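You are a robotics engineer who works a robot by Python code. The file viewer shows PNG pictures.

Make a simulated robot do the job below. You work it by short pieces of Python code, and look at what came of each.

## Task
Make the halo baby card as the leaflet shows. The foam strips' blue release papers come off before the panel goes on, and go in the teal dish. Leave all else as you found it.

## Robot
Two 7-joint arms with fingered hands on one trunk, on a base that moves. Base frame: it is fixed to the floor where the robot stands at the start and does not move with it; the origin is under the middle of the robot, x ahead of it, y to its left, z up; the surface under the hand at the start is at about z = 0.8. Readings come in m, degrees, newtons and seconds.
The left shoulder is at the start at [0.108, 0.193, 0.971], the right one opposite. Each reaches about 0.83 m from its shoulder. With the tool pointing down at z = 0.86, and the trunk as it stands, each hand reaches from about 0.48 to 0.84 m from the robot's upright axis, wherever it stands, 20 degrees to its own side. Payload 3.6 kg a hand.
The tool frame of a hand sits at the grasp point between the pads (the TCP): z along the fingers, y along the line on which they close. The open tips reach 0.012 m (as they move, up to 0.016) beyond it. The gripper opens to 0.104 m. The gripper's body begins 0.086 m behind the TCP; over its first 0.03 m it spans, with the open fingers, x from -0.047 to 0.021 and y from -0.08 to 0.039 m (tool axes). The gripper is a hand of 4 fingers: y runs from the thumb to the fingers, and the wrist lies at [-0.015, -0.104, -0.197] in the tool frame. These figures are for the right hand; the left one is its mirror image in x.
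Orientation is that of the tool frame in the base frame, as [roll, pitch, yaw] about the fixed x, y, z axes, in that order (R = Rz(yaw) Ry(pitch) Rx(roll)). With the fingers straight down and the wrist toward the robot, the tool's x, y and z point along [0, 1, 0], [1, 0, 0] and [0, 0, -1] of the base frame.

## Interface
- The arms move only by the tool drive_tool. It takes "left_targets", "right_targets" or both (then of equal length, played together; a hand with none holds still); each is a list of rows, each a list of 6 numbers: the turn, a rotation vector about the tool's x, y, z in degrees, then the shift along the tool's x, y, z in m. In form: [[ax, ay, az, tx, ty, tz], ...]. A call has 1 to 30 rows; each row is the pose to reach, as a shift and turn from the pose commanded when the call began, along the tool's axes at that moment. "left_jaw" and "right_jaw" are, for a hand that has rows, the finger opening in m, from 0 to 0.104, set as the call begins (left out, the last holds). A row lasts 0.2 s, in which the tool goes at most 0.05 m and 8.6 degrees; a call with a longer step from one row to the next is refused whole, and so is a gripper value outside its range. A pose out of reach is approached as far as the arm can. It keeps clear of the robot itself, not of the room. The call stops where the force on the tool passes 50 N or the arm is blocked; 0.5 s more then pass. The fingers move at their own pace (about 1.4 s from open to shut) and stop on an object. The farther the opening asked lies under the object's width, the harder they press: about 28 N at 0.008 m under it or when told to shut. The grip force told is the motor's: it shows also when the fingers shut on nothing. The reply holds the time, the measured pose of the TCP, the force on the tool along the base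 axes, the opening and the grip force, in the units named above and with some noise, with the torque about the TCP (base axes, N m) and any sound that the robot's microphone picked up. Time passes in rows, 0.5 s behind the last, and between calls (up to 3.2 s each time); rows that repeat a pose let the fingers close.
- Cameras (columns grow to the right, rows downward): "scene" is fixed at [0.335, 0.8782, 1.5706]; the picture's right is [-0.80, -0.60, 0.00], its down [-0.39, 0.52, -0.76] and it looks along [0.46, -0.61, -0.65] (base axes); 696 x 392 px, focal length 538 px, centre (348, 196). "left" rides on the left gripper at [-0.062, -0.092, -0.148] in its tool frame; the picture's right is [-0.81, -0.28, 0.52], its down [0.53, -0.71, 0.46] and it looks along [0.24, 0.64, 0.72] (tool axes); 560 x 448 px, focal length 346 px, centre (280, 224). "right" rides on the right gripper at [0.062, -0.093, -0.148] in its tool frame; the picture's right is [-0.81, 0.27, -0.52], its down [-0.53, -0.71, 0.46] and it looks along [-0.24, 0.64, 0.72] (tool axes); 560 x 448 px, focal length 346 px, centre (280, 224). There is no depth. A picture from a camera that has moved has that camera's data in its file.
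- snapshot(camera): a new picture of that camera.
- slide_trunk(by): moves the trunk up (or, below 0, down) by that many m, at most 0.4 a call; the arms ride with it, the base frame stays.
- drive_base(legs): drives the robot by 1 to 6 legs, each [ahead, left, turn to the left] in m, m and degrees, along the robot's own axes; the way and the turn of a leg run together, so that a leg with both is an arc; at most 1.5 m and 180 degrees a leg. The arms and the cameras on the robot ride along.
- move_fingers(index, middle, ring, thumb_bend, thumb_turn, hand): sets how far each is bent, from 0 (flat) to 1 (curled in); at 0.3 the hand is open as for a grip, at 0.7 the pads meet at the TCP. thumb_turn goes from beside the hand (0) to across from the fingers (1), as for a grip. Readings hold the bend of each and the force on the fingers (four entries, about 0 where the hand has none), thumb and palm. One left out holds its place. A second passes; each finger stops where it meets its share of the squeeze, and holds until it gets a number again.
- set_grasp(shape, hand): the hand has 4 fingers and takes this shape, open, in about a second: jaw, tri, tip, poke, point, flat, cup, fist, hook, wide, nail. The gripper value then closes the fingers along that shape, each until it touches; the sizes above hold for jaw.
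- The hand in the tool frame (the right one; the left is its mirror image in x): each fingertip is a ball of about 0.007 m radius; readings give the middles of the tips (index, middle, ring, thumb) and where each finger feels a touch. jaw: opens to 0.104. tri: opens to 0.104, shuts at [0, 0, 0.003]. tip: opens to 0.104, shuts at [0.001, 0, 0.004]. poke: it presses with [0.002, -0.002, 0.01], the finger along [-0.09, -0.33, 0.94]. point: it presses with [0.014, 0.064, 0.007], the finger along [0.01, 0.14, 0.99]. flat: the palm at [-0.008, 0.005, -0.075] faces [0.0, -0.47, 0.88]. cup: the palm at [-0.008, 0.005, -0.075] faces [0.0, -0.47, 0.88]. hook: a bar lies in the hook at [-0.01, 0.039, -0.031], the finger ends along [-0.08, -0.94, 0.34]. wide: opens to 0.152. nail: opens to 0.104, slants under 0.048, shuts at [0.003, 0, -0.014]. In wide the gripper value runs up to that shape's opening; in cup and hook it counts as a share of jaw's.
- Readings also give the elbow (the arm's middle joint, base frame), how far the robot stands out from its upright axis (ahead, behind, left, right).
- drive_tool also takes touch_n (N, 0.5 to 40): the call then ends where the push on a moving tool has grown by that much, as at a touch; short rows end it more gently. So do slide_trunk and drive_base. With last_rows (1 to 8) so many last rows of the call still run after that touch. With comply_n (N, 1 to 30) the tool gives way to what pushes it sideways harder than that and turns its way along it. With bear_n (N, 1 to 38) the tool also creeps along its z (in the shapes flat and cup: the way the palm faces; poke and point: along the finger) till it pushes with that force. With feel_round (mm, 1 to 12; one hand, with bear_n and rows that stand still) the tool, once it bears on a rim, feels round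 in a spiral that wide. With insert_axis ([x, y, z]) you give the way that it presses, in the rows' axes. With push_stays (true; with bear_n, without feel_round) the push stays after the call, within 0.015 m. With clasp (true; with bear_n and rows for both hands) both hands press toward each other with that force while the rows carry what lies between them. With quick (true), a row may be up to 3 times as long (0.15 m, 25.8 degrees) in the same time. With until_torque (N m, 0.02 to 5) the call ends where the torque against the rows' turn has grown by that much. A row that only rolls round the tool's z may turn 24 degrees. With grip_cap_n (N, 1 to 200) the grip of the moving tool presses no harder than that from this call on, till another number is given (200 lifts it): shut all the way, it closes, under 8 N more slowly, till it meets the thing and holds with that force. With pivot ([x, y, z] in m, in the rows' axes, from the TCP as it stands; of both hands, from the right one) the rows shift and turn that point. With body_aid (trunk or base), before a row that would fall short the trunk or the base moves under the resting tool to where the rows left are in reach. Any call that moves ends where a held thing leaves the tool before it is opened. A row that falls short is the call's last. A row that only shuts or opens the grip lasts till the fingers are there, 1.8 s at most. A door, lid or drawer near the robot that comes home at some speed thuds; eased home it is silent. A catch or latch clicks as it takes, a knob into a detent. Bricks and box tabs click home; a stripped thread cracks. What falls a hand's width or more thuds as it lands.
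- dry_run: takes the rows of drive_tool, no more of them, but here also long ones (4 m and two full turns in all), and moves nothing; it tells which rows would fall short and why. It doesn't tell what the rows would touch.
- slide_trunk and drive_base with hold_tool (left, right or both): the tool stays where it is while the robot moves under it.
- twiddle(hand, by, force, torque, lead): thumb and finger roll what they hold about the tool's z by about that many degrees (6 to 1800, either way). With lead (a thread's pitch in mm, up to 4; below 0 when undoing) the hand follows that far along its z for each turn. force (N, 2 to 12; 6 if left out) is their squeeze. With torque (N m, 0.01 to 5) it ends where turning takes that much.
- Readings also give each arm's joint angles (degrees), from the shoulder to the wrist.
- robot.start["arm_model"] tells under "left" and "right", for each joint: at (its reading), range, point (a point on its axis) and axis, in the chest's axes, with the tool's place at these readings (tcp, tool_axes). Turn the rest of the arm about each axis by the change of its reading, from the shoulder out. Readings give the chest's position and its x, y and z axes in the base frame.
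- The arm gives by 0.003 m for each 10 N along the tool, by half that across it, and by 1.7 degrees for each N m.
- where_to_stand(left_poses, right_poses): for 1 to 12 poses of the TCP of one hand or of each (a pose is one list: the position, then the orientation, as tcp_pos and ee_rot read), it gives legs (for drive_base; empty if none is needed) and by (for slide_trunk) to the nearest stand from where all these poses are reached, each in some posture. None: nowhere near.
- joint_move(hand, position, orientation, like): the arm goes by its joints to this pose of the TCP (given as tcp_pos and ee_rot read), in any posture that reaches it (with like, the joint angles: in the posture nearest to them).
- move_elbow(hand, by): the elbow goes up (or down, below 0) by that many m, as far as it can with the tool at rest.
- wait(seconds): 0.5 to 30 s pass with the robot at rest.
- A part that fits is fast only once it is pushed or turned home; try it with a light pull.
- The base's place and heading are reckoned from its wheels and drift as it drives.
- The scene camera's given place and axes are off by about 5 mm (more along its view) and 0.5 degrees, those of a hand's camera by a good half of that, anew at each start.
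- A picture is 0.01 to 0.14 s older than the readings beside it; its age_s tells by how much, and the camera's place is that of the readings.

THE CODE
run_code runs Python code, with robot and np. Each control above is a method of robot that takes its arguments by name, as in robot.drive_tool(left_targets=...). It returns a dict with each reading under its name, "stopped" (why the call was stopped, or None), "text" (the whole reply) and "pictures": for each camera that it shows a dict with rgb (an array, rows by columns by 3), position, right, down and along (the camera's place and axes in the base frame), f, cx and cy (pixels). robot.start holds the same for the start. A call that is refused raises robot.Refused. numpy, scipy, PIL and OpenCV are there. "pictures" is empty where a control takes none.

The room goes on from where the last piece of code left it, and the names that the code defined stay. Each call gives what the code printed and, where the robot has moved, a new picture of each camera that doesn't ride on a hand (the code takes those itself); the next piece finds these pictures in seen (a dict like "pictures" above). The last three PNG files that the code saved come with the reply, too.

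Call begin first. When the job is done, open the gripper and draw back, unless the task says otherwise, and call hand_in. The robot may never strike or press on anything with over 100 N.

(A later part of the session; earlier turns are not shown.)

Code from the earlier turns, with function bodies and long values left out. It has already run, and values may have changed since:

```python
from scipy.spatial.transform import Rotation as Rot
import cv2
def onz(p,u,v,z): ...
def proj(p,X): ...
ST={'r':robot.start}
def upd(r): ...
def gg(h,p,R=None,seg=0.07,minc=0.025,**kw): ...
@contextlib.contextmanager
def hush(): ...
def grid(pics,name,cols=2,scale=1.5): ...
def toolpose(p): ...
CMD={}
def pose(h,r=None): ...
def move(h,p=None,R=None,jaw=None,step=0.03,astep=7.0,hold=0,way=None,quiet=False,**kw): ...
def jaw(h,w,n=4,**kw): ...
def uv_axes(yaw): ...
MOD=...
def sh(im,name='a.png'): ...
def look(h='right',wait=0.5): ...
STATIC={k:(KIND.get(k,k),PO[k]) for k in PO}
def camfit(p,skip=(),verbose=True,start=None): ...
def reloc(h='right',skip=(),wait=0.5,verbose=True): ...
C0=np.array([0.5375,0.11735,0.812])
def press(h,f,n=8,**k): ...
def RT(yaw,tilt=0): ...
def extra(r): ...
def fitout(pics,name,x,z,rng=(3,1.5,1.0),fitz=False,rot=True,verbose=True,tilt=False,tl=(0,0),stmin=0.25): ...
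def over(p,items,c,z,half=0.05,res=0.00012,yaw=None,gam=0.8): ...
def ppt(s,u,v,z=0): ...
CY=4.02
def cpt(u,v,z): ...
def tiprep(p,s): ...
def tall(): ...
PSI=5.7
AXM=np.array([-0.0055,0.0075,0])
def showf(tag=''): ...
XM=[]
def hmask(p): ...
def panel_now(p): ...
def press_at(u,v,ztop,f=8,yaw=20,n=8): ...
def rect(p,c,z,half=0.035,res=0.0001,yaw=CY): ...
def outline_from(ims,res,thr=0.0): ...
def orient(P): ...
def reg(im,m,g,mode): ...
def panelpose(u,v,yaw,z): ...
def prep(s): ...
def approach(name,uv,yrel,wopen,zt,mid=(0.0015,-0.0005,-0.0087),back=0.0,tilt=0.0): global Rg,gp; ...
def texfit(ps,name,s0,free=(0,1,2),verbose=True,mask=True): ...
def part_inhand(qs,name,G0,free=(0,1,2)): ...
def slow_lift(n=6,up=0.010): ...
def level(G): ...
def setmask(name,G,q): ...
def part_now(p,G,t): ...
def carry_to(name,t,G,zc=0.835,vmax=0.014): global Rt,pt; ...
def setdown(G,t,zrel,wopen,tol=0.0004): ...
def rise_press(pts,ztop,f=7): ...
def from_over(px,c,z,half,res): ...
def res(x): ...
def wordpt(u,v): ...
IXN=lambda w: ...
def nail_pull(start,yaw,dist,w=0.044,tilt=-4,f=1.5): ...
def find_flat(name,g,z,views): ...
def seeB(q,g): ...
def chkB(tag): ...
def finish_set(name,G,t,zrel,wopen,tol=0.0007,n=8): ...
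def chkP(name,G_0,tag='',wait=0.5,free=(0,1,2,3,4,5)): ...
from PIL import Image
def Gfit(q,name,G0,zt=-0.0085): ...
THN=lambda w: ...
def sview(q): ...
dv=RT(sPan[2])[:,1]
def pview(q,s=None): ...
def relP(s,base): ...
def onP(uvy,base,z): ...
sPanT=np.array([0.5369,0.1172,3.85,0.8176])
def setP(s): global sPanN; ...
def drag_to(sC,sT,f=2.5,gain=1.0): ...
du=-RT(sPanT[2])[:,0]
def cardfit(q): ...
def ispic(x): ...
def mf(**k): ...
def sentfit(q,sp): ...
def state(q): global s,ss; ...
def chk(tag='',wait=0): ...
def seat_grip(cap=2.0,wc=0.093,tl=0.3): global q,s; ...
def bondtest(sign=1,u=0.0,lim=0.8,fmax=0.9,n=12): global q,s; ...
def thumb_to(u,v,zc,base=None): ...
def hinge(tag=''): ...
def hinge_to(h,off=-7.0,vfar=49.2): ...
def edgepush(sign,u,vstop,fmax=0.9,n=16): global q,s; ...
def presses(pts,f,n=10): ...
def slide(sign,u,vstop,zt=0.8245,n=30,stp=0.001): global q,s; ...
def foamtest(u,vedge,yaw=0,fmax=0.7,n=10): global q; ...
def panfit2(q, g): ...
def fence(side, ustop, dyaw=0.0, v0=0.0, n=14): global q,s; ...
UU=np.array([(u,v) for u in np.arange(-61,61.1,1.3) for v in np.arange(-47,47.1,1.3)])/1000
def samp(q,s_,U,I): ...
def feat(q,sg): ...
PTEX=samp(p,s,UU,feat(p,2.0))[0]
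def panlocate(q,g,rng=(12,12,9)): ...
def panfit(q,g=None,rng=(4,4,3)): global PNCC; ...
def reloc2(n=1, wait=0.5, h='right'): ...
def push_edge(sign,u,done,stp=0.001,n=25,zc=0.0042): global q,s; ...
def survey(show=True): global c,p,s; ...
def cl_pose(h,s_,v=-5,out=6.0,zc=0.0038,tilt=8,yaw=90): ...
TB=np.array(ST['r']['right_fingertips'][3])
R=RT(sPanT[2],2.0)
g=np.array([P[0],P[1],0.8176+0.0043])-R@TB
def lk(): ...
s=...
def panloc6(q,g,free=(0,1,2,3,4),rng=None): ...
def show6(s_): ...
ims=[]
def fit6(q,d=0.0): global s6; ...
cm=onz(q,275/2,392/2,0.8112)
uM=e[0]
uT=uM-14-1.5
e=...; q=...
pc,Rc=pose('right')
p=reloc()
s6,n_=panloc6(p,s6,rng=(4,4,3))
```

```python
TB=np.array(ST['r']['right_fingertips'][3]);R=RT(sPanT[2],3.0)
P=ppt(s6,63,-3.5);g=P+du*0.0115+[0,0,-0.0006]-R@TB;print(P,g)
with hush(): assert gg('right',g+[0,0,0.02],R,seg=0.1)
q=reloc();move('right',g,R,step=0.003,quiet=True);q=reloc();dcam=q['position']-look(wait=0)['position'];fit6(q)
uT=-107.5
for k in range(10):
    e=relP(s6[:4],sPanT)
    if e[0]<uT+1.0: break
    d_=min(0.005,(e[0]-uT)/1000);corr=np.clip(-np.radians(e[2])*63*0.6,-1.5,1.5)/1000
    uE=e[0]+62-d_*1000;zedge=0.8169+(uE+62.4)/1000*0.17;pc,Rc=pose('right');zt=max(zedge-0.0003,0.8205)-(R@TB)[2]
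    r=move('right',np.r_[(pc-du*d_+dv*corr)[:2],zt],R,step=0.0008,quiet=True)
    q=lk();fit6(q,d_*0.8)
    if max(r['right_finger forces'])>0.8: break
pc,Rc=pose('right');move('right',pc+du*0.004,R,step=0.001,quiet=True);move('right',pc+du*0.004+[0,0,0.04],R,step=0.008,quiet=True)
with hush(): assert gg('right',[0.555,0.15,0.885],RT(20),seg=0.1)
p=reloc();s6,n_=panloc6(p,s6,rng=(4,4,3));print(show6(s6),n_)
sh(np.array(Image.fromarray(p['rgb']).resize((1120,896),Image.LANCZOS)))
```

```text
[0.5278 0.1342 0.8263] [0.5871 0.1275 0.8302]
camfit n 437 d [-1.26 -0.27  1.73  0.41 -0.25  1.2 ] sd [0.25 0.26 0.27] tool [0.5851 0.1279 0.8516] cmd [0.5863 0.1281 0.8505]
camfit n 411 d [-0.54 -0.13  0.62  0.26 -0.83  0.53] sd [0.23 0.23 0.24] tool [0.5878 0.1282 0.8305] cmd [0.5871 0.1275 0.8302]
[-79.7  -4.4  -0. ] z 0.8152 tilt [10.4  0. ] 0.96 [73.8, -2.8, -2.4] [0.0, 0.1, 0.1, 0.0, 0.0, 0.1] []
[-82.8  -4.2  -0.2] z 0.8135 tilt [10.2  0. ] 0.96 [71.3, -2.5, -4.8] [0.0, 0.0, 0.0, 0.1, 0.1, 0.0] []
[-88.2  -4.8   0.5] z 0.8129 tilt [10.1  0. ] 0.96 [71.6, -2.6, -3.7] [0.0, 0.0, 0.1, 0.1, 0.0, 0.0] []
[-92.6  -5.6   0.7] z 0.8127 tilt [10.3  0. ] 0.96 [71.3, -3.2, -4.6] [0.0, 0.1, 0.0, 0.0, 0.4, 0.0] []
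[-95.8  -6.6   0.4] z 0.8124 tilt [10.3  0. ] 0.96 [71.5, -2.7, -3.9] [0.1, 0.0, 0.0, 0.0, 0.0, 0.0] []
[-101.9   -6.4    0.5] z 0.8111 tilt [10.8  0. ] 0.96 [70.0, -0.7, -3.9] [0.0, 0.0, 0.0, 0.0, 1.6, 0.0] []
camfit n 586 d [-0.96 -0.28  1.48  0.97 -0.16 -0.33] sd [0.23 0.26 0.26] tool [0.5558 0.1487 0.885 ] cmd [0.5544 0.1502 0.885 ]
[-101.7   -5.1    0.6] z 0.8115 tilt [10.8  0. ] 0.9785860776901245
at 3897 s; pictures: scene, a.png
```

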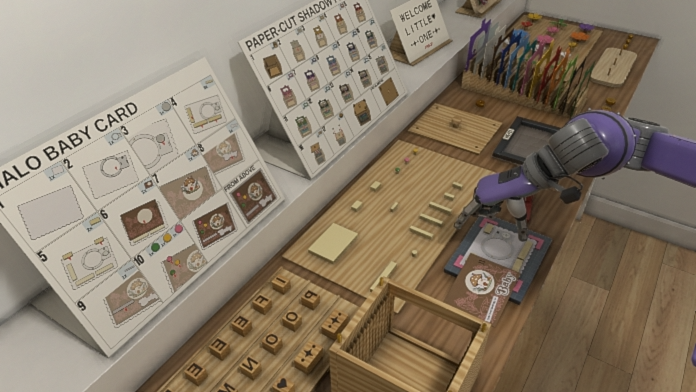

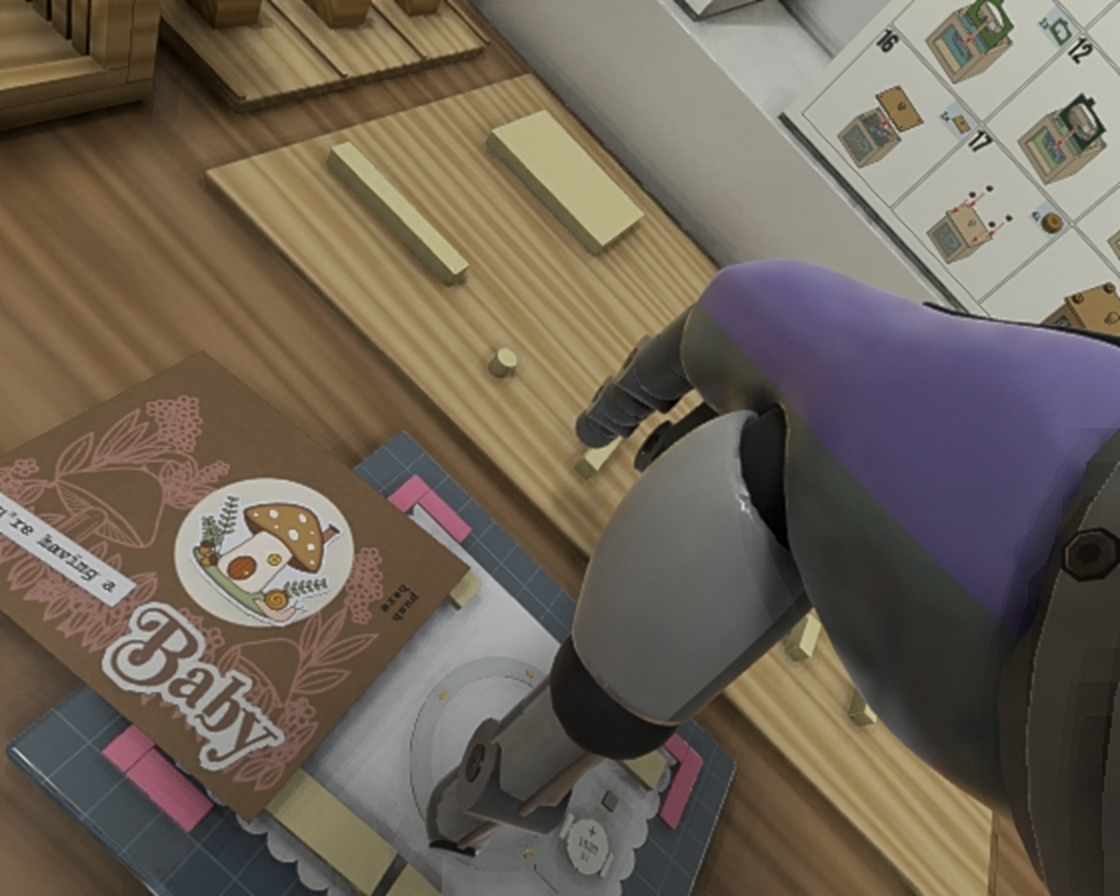

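```python
P=ppt(s6,63,-3.5);g=P+du*0.0105+[0,0,-0.0003]-R@TB;print(P,g)
with hush(): assert gg('right',g+[0,0,0.02],R,seg=0.1)
q=reloc();move('right',g+[0,0,0.003],R,step=0.003,quiet=True);q=reloc();move('right',g,R,step=0.003,quiet=True);q=reloc();dcam=q['position']-look(wait=0)['position'];fit6(q)
for k in range(6):
    e=relP(s6[:4],sPanT)
    if e[0]<-106.5: break
    pc,Rc=pose('right');zt=max(ppt(s6,63,-3.5)[2]-0.0012,0.8212)-(R@TB)[2]
    r=move('right',np.r_[(pc-du*0.002)[:2],zt],R,step=0.0007,quiet=True)
    q=lk();fit6(q,0.001);print(r.get('right_touch'))
    if max(r['right_finger forces'])>0.8: break
pc,Rc=pose('right');move('right',pc+du*0.004,R,step=0.001,quiet=True);move('right',pc+du*0.004+[0,0,0.04],R,step=0.008,quiet=True)
VI=[]
for pp,RR in [([0.555,0.06,0.875],RT(20)),([0.57,0.07,0.865],RT(60)),([0.555,0.165,0.885],RT(15))]:
    with hush(): assert gg('right',pp,RR,seg=0.1)
    VI.append(reloc())
p=VI[-1];s6,n_=panloc6(p,s6,rng=(4,4,3));print(show6(s6),n_)
grid(VI[:2],'a.png',2,1.7);sh(np.array(Image.fromarray(p['rgb']).resize((1120,896),Image.LANCZOS)),'b.png')
```

```text
[0.5263 0.1563 0.8231] [0.5855 0.1506 0.8273]
camfit n 426 d [-1.04 -0.35  2.03  1.78  0.22  0.9 ] sd [0.25 0.24 0.27] tool [0.5859 0.1519 0.8474] cmd [0.5856 0.1511 0.8471]
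camfit n 413 d [-0.7  -0.14  0.93  1.39 -1.54  0.75] sd [0.24 0.23 0.25] tool [0.5846 0.1503 0.8301] cmd [0.5855 0.1506 0.8303]
camfit n 413 d [-0.58 -0.09  1.27  0.49 -0.01  0.27] sd [0.24 0.23 0.26] tool [0.5846 0.1502 0.8271] cmd [0.5855 0.1506 0.8273]
[-102.1   -5.3    0.7] z 0.8115 tilt [10.9  0. ] 0.96 [74.0, -4.4, -2.0] [0.0, 0.0, 0.0, 0.0, 0.0, 0.0] []
[-103.4   -5.1    0.8] z 0.8114 tilt [10.6  0. ] 0.96 [72.5, -2.8, -2.4] [0.0, 0.0, 0.0, 0.0, 0.0, 0.1] []
None
[-103.8   -4.9    0.6] z 0.8101 tilt [10.4  0. ] 0.96 [71.5, -2.4, -2.3] [0.0, 0.0, 0.1, 0.1, 0.0, 0.0] []
None
[-104.5   -5.9    0.4] z 0.8100 tilt [10.6  0. ] 0.96 [71.3, -2.7, -3.0] [0.0, 0.0, 0.0, 0.1, 0.6, 0.1] []
[None, None, None, [0.0, -0.0605, 0.0079]]
[-107.7   -5.3    0.7] z 0.8105 tilt [10.4  0. ] 0.96 [70.1, -4.7, -3.1] [0.0, 0.0, 0.0, 0.0, 0.3, 0.0] []
[None, None, None, [0.0, -0.0577, 0.0096]]
camfit n 804 d [-0.61 -1.2   1.43  1.13 -0.85  0.14] sd [0.21 0.24 0.23] tool [0.5571 0.0589 0.8762] cmd [0.5549 0.06   0.8751]
camfit n 827 d [-0.59 -1.14  2.1   2.15 -1.69  0.33] sd [0.21 0.2  0.22] tool [0.5702 0.0694 0.8645] cmd [0.57  0.07  0.865]
camfit n 552 d [-1.24 -0.55  1.32  0.96 -1.59 -0.63] sd [0.24 0.26 0.27] tool [0.5548 0.166  0.8851] cmd [0.5547 0.1652 0.8849]
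[-107.2   -5.2    0.6] z 0.8110 tilt [10.2  0. ] 0.9774741530418396
at 3937 s; pictures: scene, a.png, b.png
```

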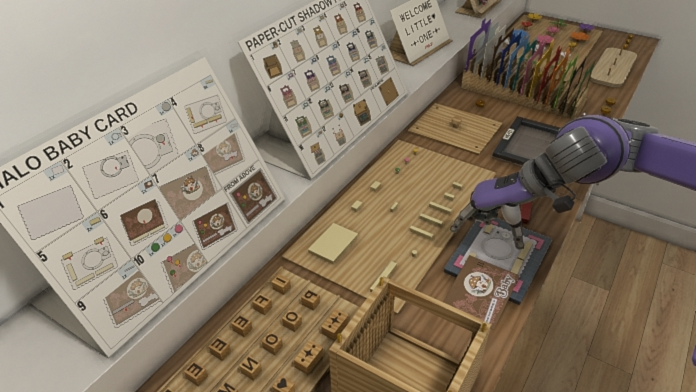

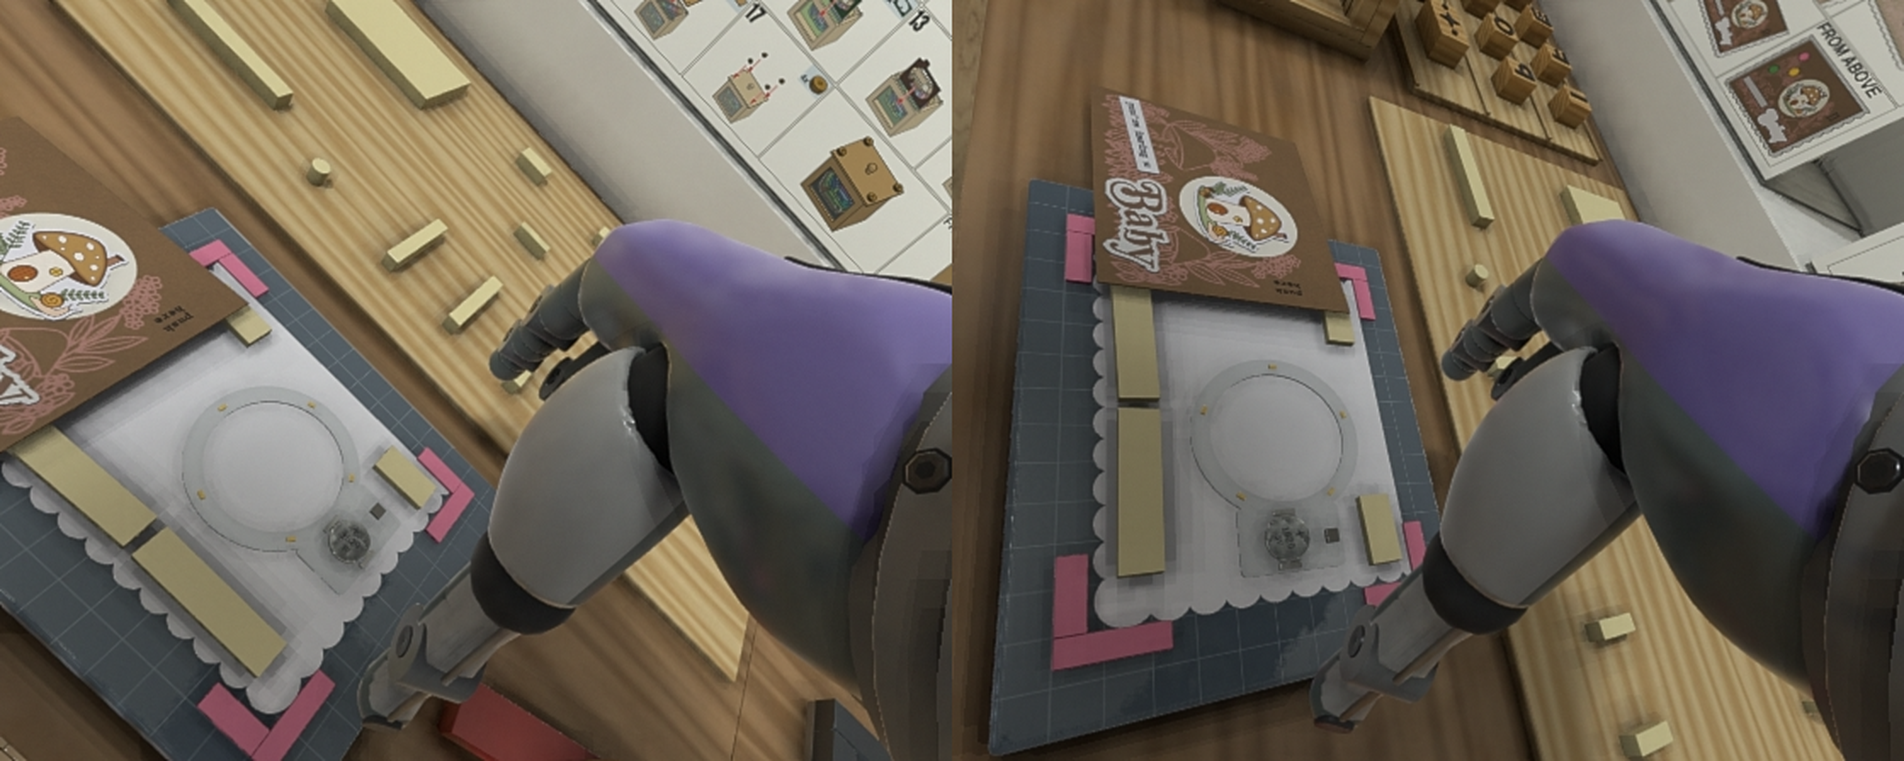

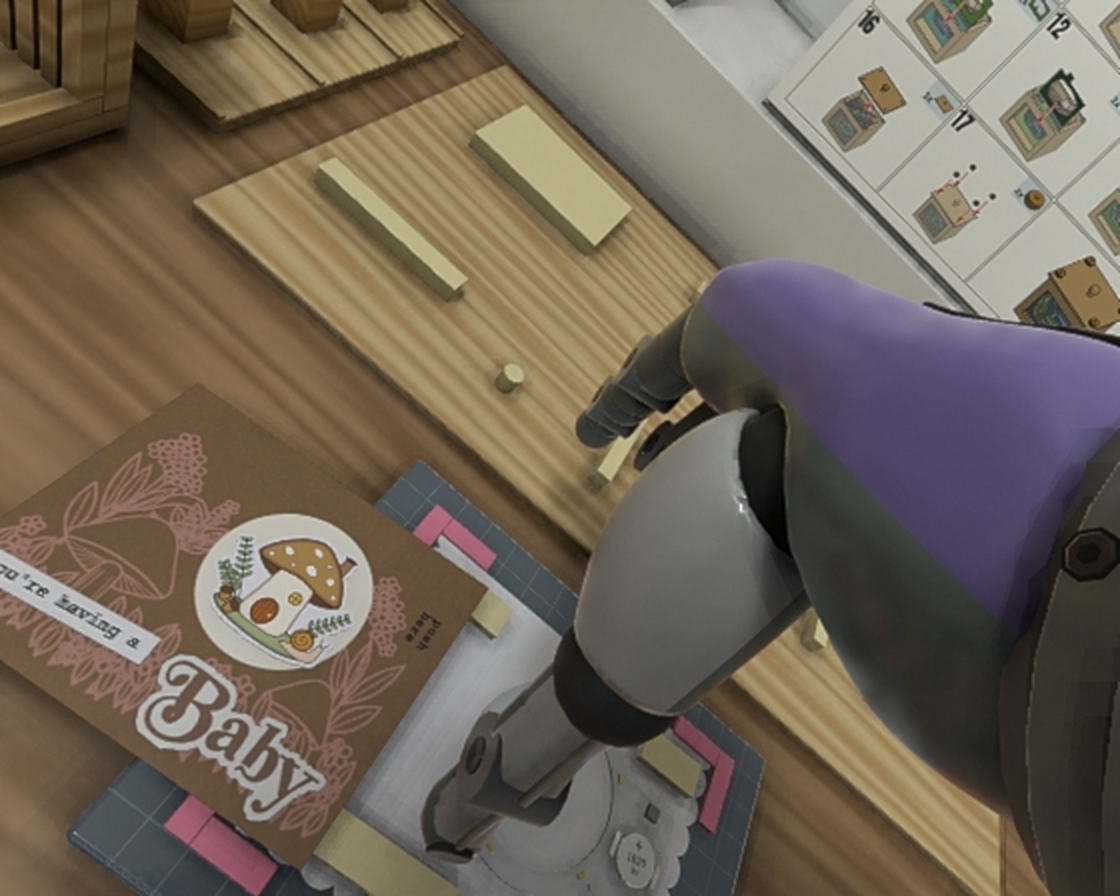

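```python
pc,Rc=pose('right');upd(robot.set_grasp(shape='nail',hand='right'));jaw('right',0.03,n=12,grip_cap_n=200);upd(robot.wait(seconds=1.0))
cn=np.array([[-1,-1],[1,-1],[1,1],[-1,1]])*[66,52.5]
def relocM(sp):
    q=look();XM[:]=[proj(q,np.array([ppt(sp,a,b) for a,b in cn]))];q=camfit(q,(),False);XM[:]=[]
    a,A=toolpose(q);pc,Rc=pose('right');CMD['right']=(a,Rc@Rot.from_rotvec(0.6*Rot.from_matrix(Rc.T@A).as_rotvec()).as_matrix());return q
XM[:]=[proj(VI[1],np.array([ppt(s6,a,b) for a,b in cn]))];c=cardfit(VI[1]);XM[:]=[];print('card',relP(c,sPanT).round(2));STATIC['card']=('card',np.r_[c[:3],0.8122])
sCoin=np.array(fitout(VI[:2],'coin',list(onP([49.3,4.5,0],c,0.8153)[:3]),0.8153,rot=False,rng=(3,1.5,1),fitz=True));print('coin',relP(sCoin,c).round(1),sCoin[3])
sRing=np.array(fitout(VI[:2],'ring',list(onP([10.5,7.5,0],c,0.8133)[:3]),0.8133,rng=(3,1.5,1)));print('ring',relP(sRing,c).round(1))
sh(np.hstack([over(v_,[('coin',sCoin),('ring',sRing)],ppt(c,35,5),0.8140,half=0.04,res=0.00011,gam=0.6) for v_ in VI[:2]]))
print(MOD['coin'][:,:2].max(0))
```

```text
card [0.2  1.22 0.47]
fit coin [0.5475 0.0681 4.317  0.8135] n 94 med 0.49
coin [49.5  5.7  0. ] 0.8134953903008081
fit ring [0.5466 0.107  3.4009 0.8133] n 767 med 0.19
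ring [10.7  7.7 -0.9]
[8.     7.9883]
at 3945 s; pictures: scene, a.png
```

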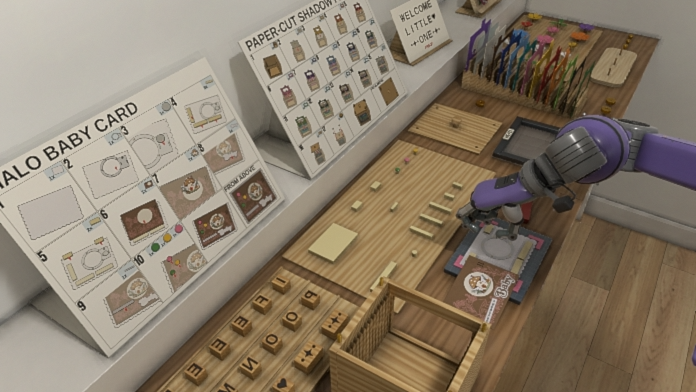

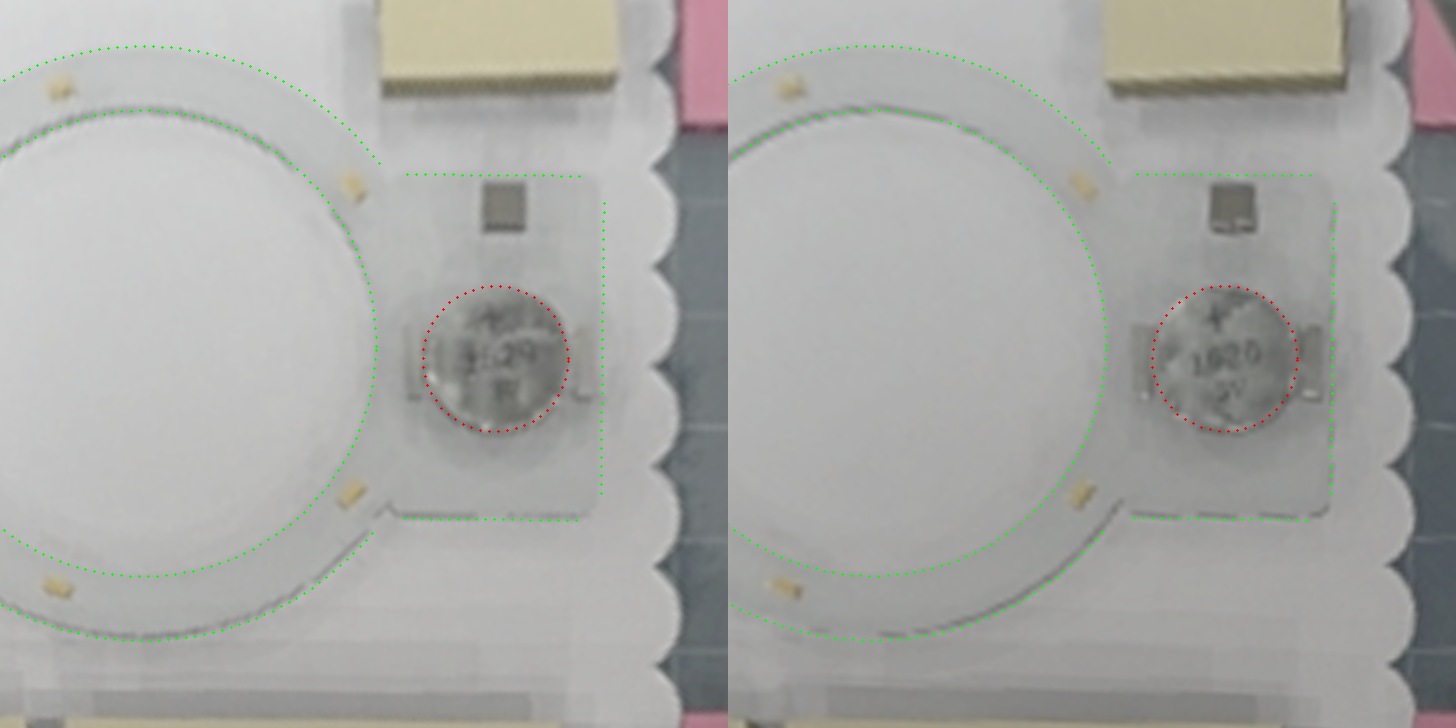

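```python
STATIC['ring']=('ring',sRing)
def thumbtest(u,vedge,ztop,zfloor,fmax=0.9,n=10,tilt=-2):
    global q
    THC=np.array(ST['r']['right_fingertips'][3]);R=RT(c[2],tilt)
    P=ppt(c,u,vedge-4.4-2.5);g=np.array([P[0],P[1],max(ztop+0.0058,zfloor+0.0081)])-R@THC
    with hush(): assert gg('right',g+[0,0,0.02],R,seg=0.1)
    relocM(s6);move('right',g+[0,0,0.006],R,step=0.004,quiet=True);relocM(s6);move('right',g+[0,0,0.002],R,step=0.002,quiet=True);p=relocM(s6)
    with hush(): press('right',1.0,8)
    p=relocM(s6);print(tiprep(p,c)[3].tolist(),ST['r'].get('right_touch'))
    ims=[over(p,[],ppt(c,u,vedge),ztop,half=0.025,res=0.0001,yaw=c[2],gam=0.6)]
    for k in range(n):
        pc,Rc=pose('right');move('right',pc+dv*0.0006,R,step=0.0003,quiet=True,bear_n=1.0)
        q=relocM(s6);f=ST['r']['right_finger forces'];t=tiprep(q,c)[3];mfz=ST['r']['right_mean force'];print(t.tolist(),f[4],mfz,ST['r'].get('right_touch'))
        if mfz[0]<-1.2 or t[1]>vedge-4.4+2.2: break
    ims.append(over(q,[],ppt(c,u,vedge),ztop,half=0.025,res=0.0001,yaw=c[2],gam=0.6))
    pc,Rc=pose('right');move('right',pc-dv*0.002+[0,0,0.001],Rc,step=0.001,quiet=True);move('right',pc-dv*0.003+[0,0,0.02],Rc,step=0.004,quiet=True)
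    return ims
mf(index=0.93);upd(robot.wait(seconds=3));tall()
ims=thumbtest(49.3,-3.0,0.8150,0.8133)
with hush(): assert gg('right',[0.555,0.06,0.875],RT(20),seg=0.1)
p=relocM(s6);ims.append(over(p,[('coin',sCoin),('ring',sRing)],ppt(c,49.3,-3),0.8140,half=0.025,res=0.0001,gam=0.6));grid(ims,'a.png',3,1)
```

```text
w 0.0166 gf 0.0 ff [0.0, 0.0, 0.0, 0.0, 0.1, 0.0] F [-1.2, 0.4, -0.5] 
 touch None 
 tips [[0.0052, -0.0145, -0.0447], [-0.0094, -0.0037, -0.0468], [-0.0248, -0.0068, -0.0547], [0.0022, -0.0225, -0.0144]] None
[49.2, -10.4, 8.2] [None, None, None, [0.0022, -0.0228, -0.0078]]
[48.6, -9.6, 8.3] 0.5 [-0.33, -0.03, 0.65] [None, None, None, [0.0018, -0.0233, -0.0076]]
[49.1, -9.4, 9.9] 2.6 [-0.38, 0.16, 2.73] [None, None, None, [0.0006, -0.0227, -0.0082]]
[48.9, -9.0, 8.8] 1.1 [0.03, -0.1, 0.87] [None, None, None, [0.0014, -0.0221, -0.0086]]
[48.9, -9.0, 8.8] 1.1 [-0.71, 0.27, 0.81] [None, None, None, [0.0021, -0.0212, -0.0081]]
[48.4, -8.3, 8.8] 4.4 [-2.08, -1.03, 2.64] [None, None, None, [0.0013, -0.0199, -0.0074]]
at 3966 s; pictures: scene, a.png
```

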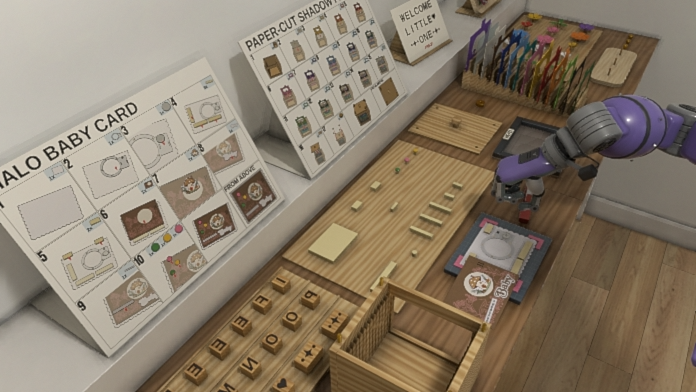

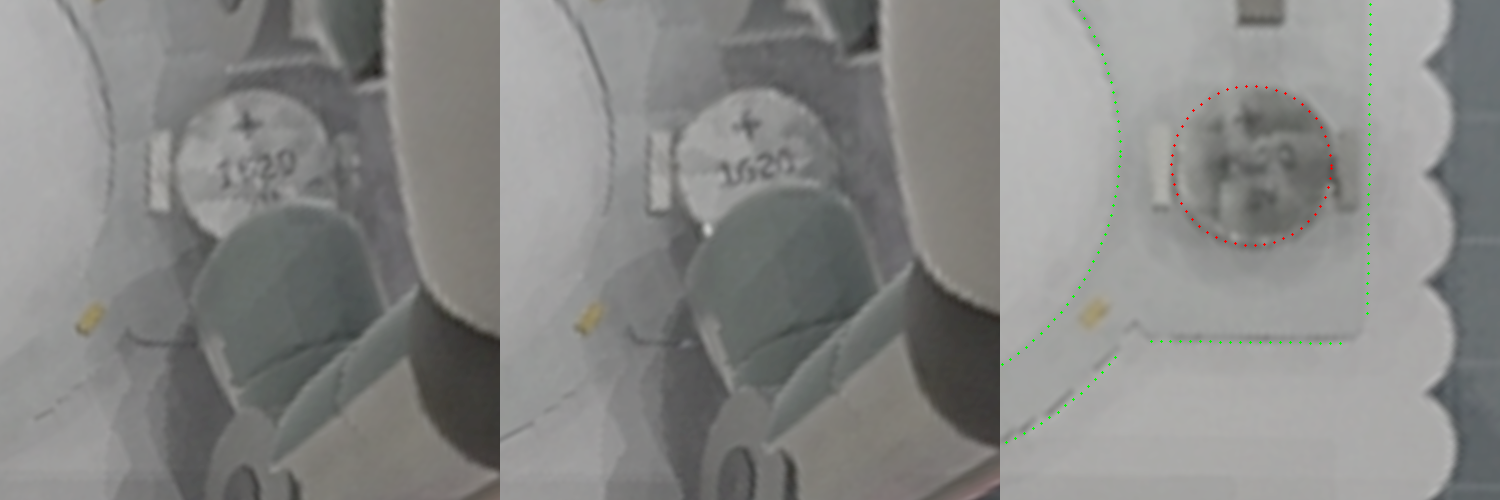

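```python
import linecache, inspect
p=reloc(skip=())
s6,n_=panloc6(p,s6);print(show6(s6),n_)
sc=robot.snapshot(camera='scene')['pictures']['scene']
sh(p['rgb'],'a.png');sh(sc['rgb'],'b.png')
print(STATIC.keys())
```

```text
camfit n 1148 d [-0.72 -0.9   1.13  1.87 -0.52 -0.56] sd [0.2  0.24 0.22] tool [0.5549 0.0606 0.8737] cmd [0.5555 0.0598 0.8736]
[-106.8   -5.2    0.9] z 0.8111 tilt [9.3 0. ] 0.9746279120445251
dict_keys(['green', 'pink', 'yellow', 'pinkc', 'peg', 'bedge', 'card', 'ring'])
at 3967 s; pictures: scene, a.png, b.png
```

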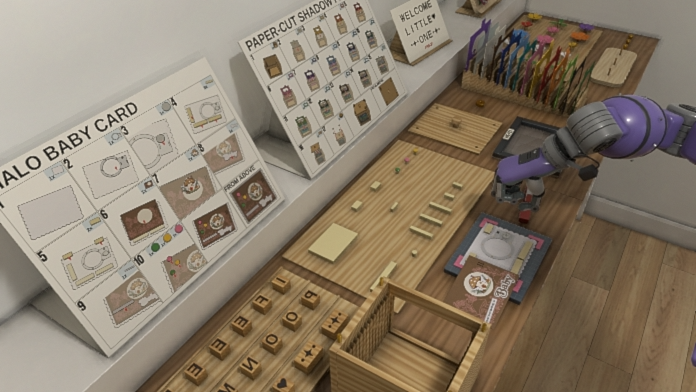

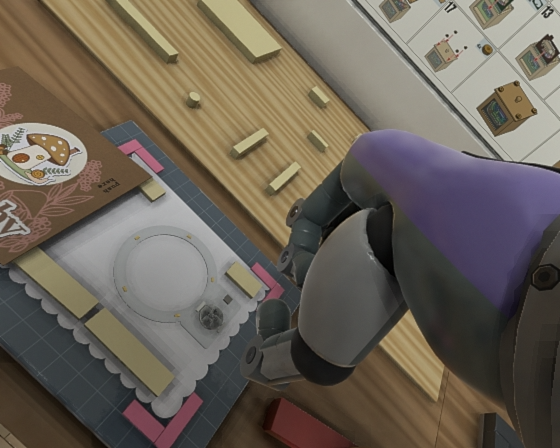

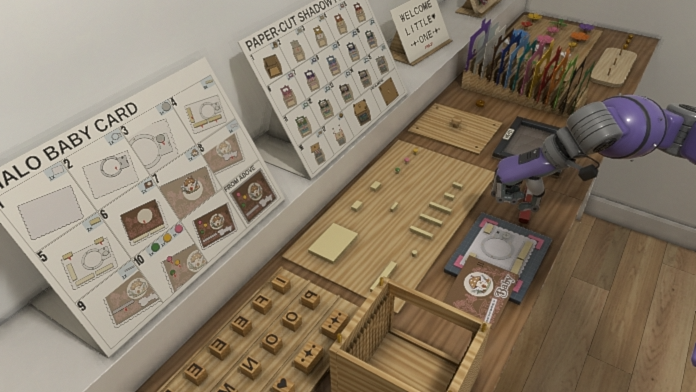

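```python
with hush(): assert gg('right',[0.545,0.05,0.875],RT(15),seg=0.1)
r=upd(robot.set_grasp(shape='poke',hand='right'));tall()
p=reloc()
sh(p['rgb'],'a.png')
sh(over(p,[STATIC['ring']],C0,0.8164,half=0.07,res=0.00016,yaw=CY),'b.png')
```

```text
w 0.0001 gf 0.1 ff [0.1, 0.0, 0.1, 0.0, 0.0, 0.1] F [0.0, -0.3, 0.3] 
 touch None 
 tips [[0.001, 0.0062, 0.0051], [-0.009, -0.0042, -0.041], [-0.0249, -0.0066, -0.0517], [0.0114, -0.0001, -0.0393]] None
camfit n 1109 d [-0.98 -0.49  1.74  1.26 -1.27 -0.54] sd [0.2  0.25 0.23] tool [0.5451 0.0491 0.8756] cmd [0.545 0.05  0.875]
at 3970 s; pictures: scene, a.png, b.png
```

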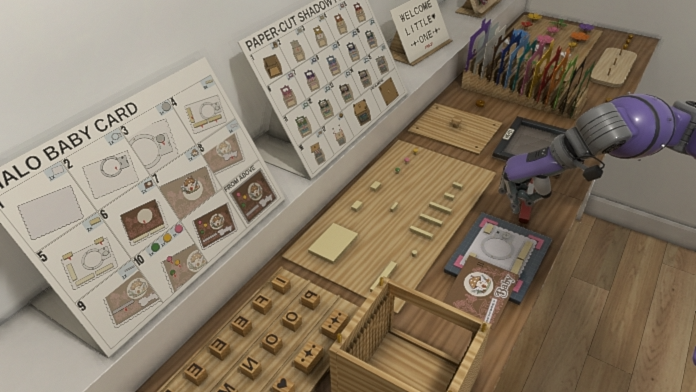

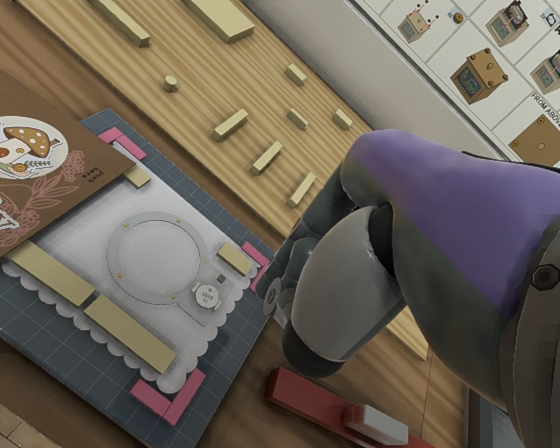

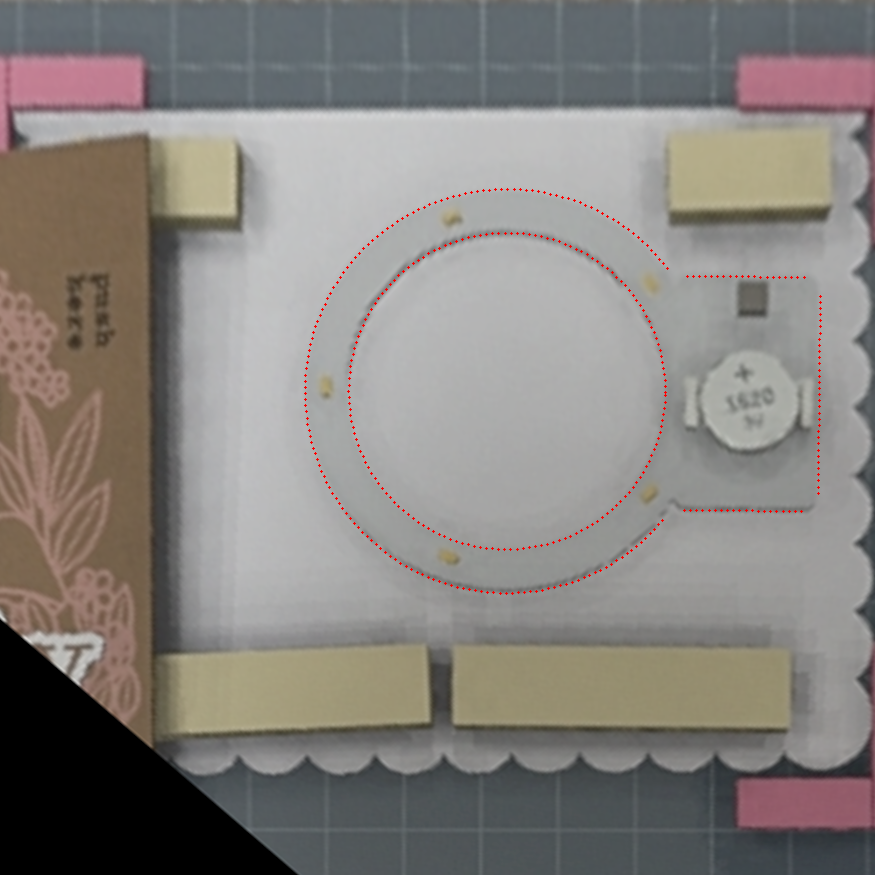

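```python
upd(robot.wait(seconds=1.5));tall()
def feelz(u,v,z0=0.8164,yaw=10,tilt=0,f=2):
    R=RT(yaw,tilt);tip=np.array(ST['r']['right_fingertips'][0]);g=cpt(u,v,z0+0.007)-R@tip
    with hush(): assert gg('right',g+[0,0,0.012],R,seg=0.1)
    reloc(verbose=False);move('right',g+[0,0,0.007],R,step=0.003,quiet=True)
    out=[]
    for dz in np.arange(0.006,-0.0035,-0.0005):
        r=move('right',g+[0,0,dz],R,quiet=True);ff=r['right_finger forces'][0]
        pz=(np.array(r['right_tcp_pos'])+Rot.from_euler('xyz',r['right_ee_rot'],degrees=True).as_matrix()@np.array(r['right_fingertips'][0]))[2]
        out.append((round(dz*1000,1),ff,round(pz,4)))
        if ff>f*0.5: break
    print((u,v),out[-4:],r.get('right_touch'))
    move('right',g+[0,0,0.012],R,step=0.004,quiet=True)
print([k for k in ST['r'].keys() if k.startswith('right')])
feelz(30,-40.6)
```

```text
w 0.0001 gf 0.1 ff [0.0, 0.1, 0.1, 0.0, 0.0, 0.1] F [0.0, 0.1, 0.0] 
 touch None 
 tips [[0.0021, -0.001, 0.0029], [-0.0083, -0.004, -0.0474], [-0.0246, -0.0072, -0.0566], [0.0057, -0.0032, -0.0403]] None
['right_tcp_pos', 'right_ee_rot', 'right_force', 'right_mean force', 'right_torque', 'right_grip_width', 'right_grip_force', 'right_shape', 'right_bend', 'right_finger forces', 'right_fingertips', 'right_joint angles', 'right_elbow']
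(30, -40.6) [(np.float64(2.0), 0.0, np.float64(0.8256)), (np.float64(1.5), 0.1, np.float64(0.8256)), (np.float64(1.0), 0.2, np.float64(0.8246)), (np.float64(0.5), 3.2, np.float64(0.8248))] [[0.0053, 0.0033, 0.0116], None, None, None]
at 3979 s; pictures: scene
```

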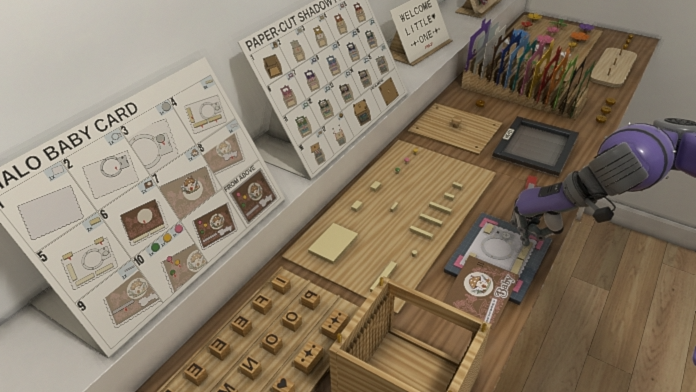

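```python
NAIL=np.array([0.0053,0.0033,0.0116])
def feelz(u,v,z0=0.8164,yaw=10,f=1.0):
    R=RT(yaw);g=cpt(u,v,z0)-R@NAIL
    with hush(): assert gg('right',np.r_[g[:2],0.838],R,seg=0.1)
    reloc(verbose=False);move('right',g+[0,0,0.004],R,step=0.003,quiet=True)
    for dz in np.arange(0.003,-0.004,-0.0004):
        r=move('right',g+[0,0,dz],R,quiet=True)
        if r['right_finger forces'][0]>f: break
    Z=[];F=[]
    for k in range(8):
        r=upd(robot.wait(seconds=0.5));t=r.get('right_touch')
        if t and t[0] is not None:
            Z.append(np.array(r['right_tcp_pos'])+Rot.from_euler('xyz',r['right_ee_rot'],degrees=True).as_matrix()@np.array(t[0]));F.append(r['right_finger forces'][0])
    Z=np.array(Z);print((u,v),'dz %.1f'%(dz*1000),'z %.5f sd %.5f'%(Z[:,2].mean(),Z[:,2].std()),len(Z),'F',np.round(np.mean(F),1),t[0] if t else None)
    move('right',np.r_[g[:2],0.838],R,step=0.004,quiet=True)
feelz(30,-40.6);feelz(49.3,5);feelz(49.9,42.2);feelz(11,8,0.8122)
```

```text
(30, -40.6) dz -1.0 z 0.81545 sd 0.00044 8 F 1.9 [0.0057, 0.0047, 0.011]
(49.3, 5) dz -2.2 z 0.81538 sd 0.00054 8 F 2.8 [0.0045, 0.0048, 0.0114]
(49.9, 42.2) dz 1.0 z 0.81681 sd 0.00000 1 F 0.4 None
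(11, 8) dz -1.4 z 0.81302 sd 0.00030 2 F 1.4 None
at 4025 s; pictures: scene
```

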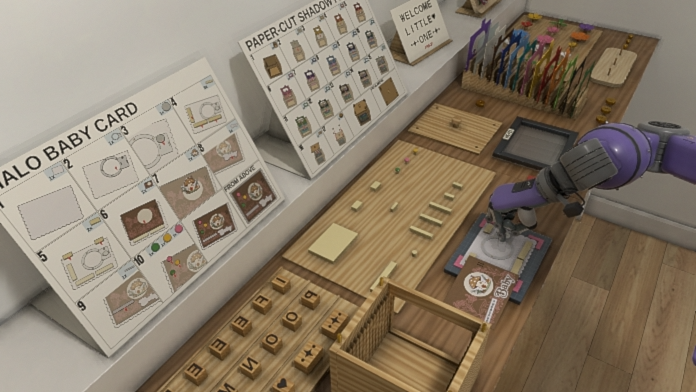

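```python
pc,Rc=pose('right')
with hush(): assert gg('right',[0.54,0.13,0.885],RT(10),seg=0.1)
r=upd(robot.set_grasp(shape='jaw',hand='right'));jaw('right',0.07,n=4,grip_cap_n=200);jaw('right',0.09,n=4);showf()
mf(index=0.18,middle=0.255,ring=0.18);mf(thumb_bend=0.33);upd(robot.wait(seconds=2));showf();tall()
mf(ring=0.08,index=0.12);upd(robot.wait(seconds=2));tall()
p=reloc();s6,n_=panloc6(p,s6);print(show6(s6),n_)
sh(p['rgb'],'a.png')
```

```text
[0.35, 0.36, 0.35, 0.36, 0.98] [[0.0517, 0.0035], [0.0512, 0.004], [0.0532, -0.0004], [-0.0533, 0.0033]] 0.0
 [0.19, 0.25, 0.18, 0.33, 0.98] [[0.075, -0.0061], [0.0667, 0.0024], [0.077, -0.0068], [-0.0556, 0.0029]] 0.0
w 0.1169 gf 0.0 ff [0.0, 0.0, 0.0, 0.0, 0.0, 0.0] F [-0.8, -0.1, 0.0] 
 touch None 
 tips [[0.008, 0.075, -0.0061], [-0.0118, 0.0667, 0.0024], [-0.0295, 0.077, -0.0068], [-0.0014, -0.0556, 0.0029]] None
w 0.1242 gf 0.0 ff [0.0, 0.0, 0.0, 0.0, 0.0, 0.0] F [-0.5, -0.4, 0.3] 
 touch None 
 tips [[0.0085, 0.0823, -0.0099], [-0.0118, 0.0667, 0.0024], [-0.0308, 0.0896, -0.0157], [-0.0014, -0.0556, 0.0029]] None
camfit n 785 d [-0.89 -0.58  1.29  1.35 -1.78  0.73] sd [0.23 0.27 0.27] tool [0.54   0.1301 0.8876] cmd [0.5394 0.1305 0.8861]
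[-107.1   -5.2    0.6] z 0.8110 tilt [9.9 0. ] 0.9763674139976501
at 4038 s; pictures: scene, a.png
```

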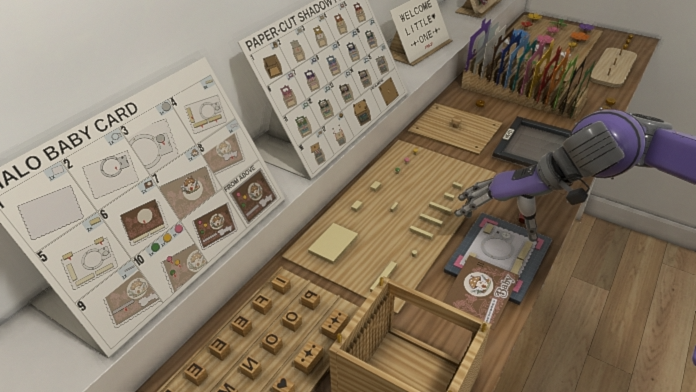

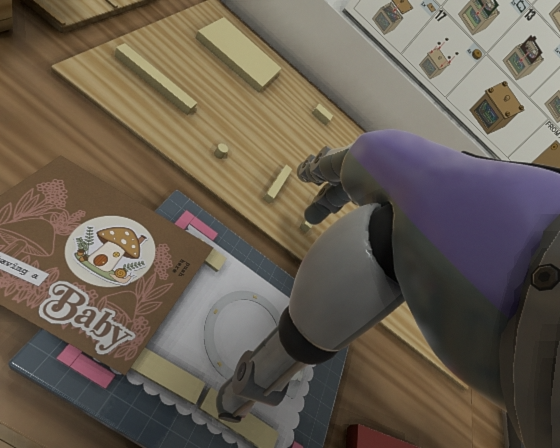

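```python
sP=s6.copy()
Rp=RT(sP[2]+PSI,0);a,b=uv_axes(sP[2]);gP=np.array([sP[0],sP[1],0.8122])-Rp@AXM+0.0012*a+0.002*b
with hush():
    assert gg('right',gP+[0,0,0.05],Rp,seg=0.07)
    assert gg('right',gP+[0,0,0.028],Rp,seg=0.02)
p=relocM(s6);s6,n_=panloc6(p,s6);print(show6(s6),n_,tiprep(p,s6).tolist())
move('right',gP+[0,0,0.018],Rp,step=0.004,quiet=True)
p=relocM(s6);s6,n_=panloc6(p,s6);print(show6(s6),n_,tiprep(p,s6).tolist(),tiprep(p,sPanT).tolist());print(pose('right')[0],gP,ST['r']['right_tcp_pos'])
sh(p['rgb'],'a.png')
```

```text
[-107.6   -4.5    0.6] z 0.8101 tilt [9.5 0. ] 0.9383141994476318 [[-12.9, 74.7, 42.3], [6.6, 61.1, 26.6], [27.5, 85.2, 41.1], [8.1, -61.6, 26.0]]
[-107.4   -4.7    0.6] z 0.8106 tilt [9.8 0. ] 0.9278125762939453 [[-13.8, 74.5, 32.5], [5.6, 61.0, 16.7], [26.5, 85.1, 31.1], [7.2, -61.8, 16.1]] [[-127.2, 69.6, 22.7], [-105.4, 56.3, 10.5], [-87.4, 80.6, 28.1], [-102.3, -66.4, 10.1]]
[0.5182 0.226  0.8306] [0.5182 0.2268 0.8122] [0.5161, 0.2301, 0.8297]
at 4042 s; pictures: scene, a.png
```

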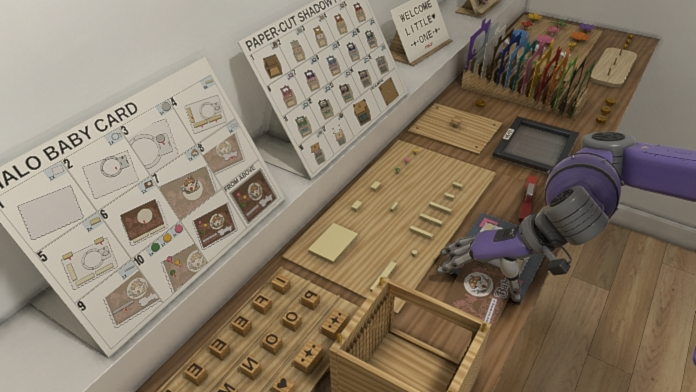

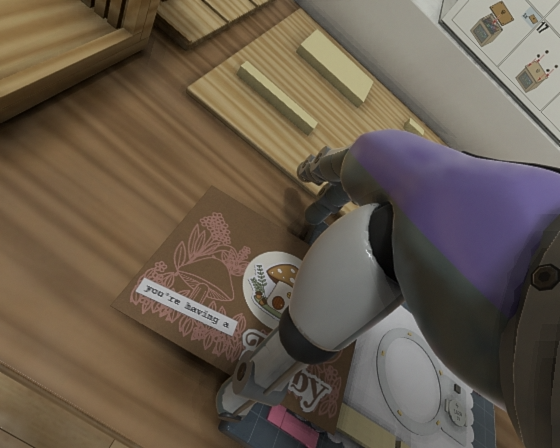

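```python
Rp=RT(sP[2]+5.0,0);gP=gP-0.0019*a+0.0005*b
for dz in (0.012,0.008):
    move('right',gP+[0,0,dz],Rp,step=0.003,quiet=True);p=relocM(s6);print(dz,tiprep(p,sPanT)[[1,3]].tolist(),ST['r']['right_finger forces'],(pose('right')[0]-gP).round(4))
for dz in (0.006,0.004,0.003,0.002,0.001,0):
    r=move('right',gP+[0,0,dz],Rp,step=0.002,quiet=True)
    if max(r['right_finger forces'])>0.5: print('touch at',dz,r['right_finger forces'],r.get('right_touch'));break
p=relocM(s6);s6,n_=panloc6(p,s6);print(show6(s6),n_,tiprep(p,s6)[[1,3]].tolist(),tiprep(p,sPanT)[[1,3]].tolist());tall()
sh(p['rgb'],'a.png')
```

```text
0.012 [[-106.5, 57.0, 3.7], [-104.5, -65.8, 3.5]] [0.1, 0.0, 0.0, 0.0, 0.0, 0.1] [ 0.0003 -0.001   0.0116]
0.008 [[-106.8, 56.5, 0.9], [-105.9, -66.2, -0.1]] [0.0, 0.1, 0.0, 0.1, 0.0, 0.0] [-0.0002 -0.0001  0.0084]
[-107.5   -5.1    0.5] z 0.8112 tilt [10.  0.] 0.9383501410484314 [[-1.1, 61.8, -1.5], [-0.2, -60.9, -1.9]] [[-108.9, 56.7, -8.1], [-106.8, -66.0, -8.4]]
w 0.1242 gf 0.0 ff [0.1, 0.0, 0.0, 0.0, 0.1, 0.0] F [0.5, 0.9, 1.0] 
 touch None 
 tips [[0.0085, 0.0823, -0.0099], [-0.0118, 0.0667, 0.0024], [-0.0323, 0.0889, -0.0153], [-0.0014, -0.0556, 0.0029]] None
at 4049 s; pictures: scene, a.png
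```

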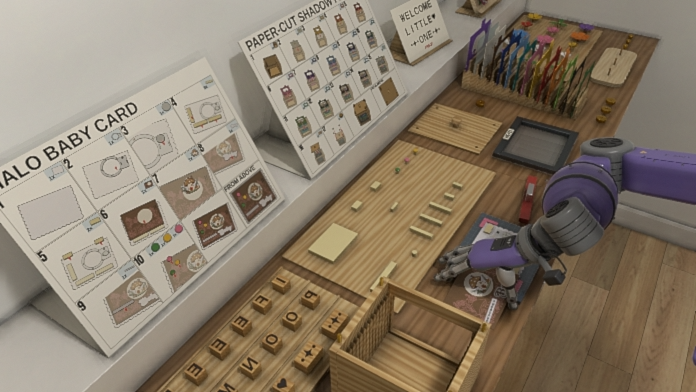

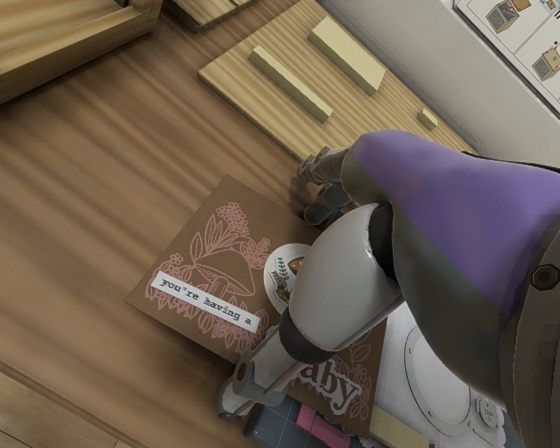

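```python
def tipavg(n=3):
    global p,s6
    T=[]
    for k in range(n):
        p=relocM(s6);s6,n_=panloc6(p,s6);T.append(tiprep(p,s6)[[1,3]])
    T=np.mean(T,0);print(show6(s6),T.round(1).tolist(),ST['r']['right_finger forces']);return T
T=tipavg()
pc,Rc=pose('right');move('right',pc+a*(1.9-T[:,0].mean())/1000*0.8,Rp,step=0.0006,quiet=True)
mf(middle=0.28);mf(thumb_bend=0.35)
T=tipavg(2);tall()
```

```text
[-107.5   -5.1    0.5] z 0.8112 tilt [9.9 0. ] [[-1.0, 61.8, -1.5], [-0.2, -60.9, -1.9]] [0.0, 0.0, 0.0, 0.1, 0.0, 0.0]
[-107.3   -4.9    0.7] z 0.8108 tilt [9.1 0. ] [[1.6, 56.9, -1.8], [1.0, -59.4, -2.4]] [0.0, 0.1, 0.1, 0.0, 0.0, 0.1]
w 0.1223 gf 0.0 ff [0.0, 0.1, 0.1, 0.0, 0.0, 0.1] F [-0.4, -0.5, -0.7] 
 touch None 
 tips [[0.0085, 0.0823, -0.0099], [-0.011, 0.0624, 0.0029], [-0.0323, 0.0889, -0.0153], [-0.0004, -0.0534, 0.0033]] None
at 4054 s; pictures: scene
```

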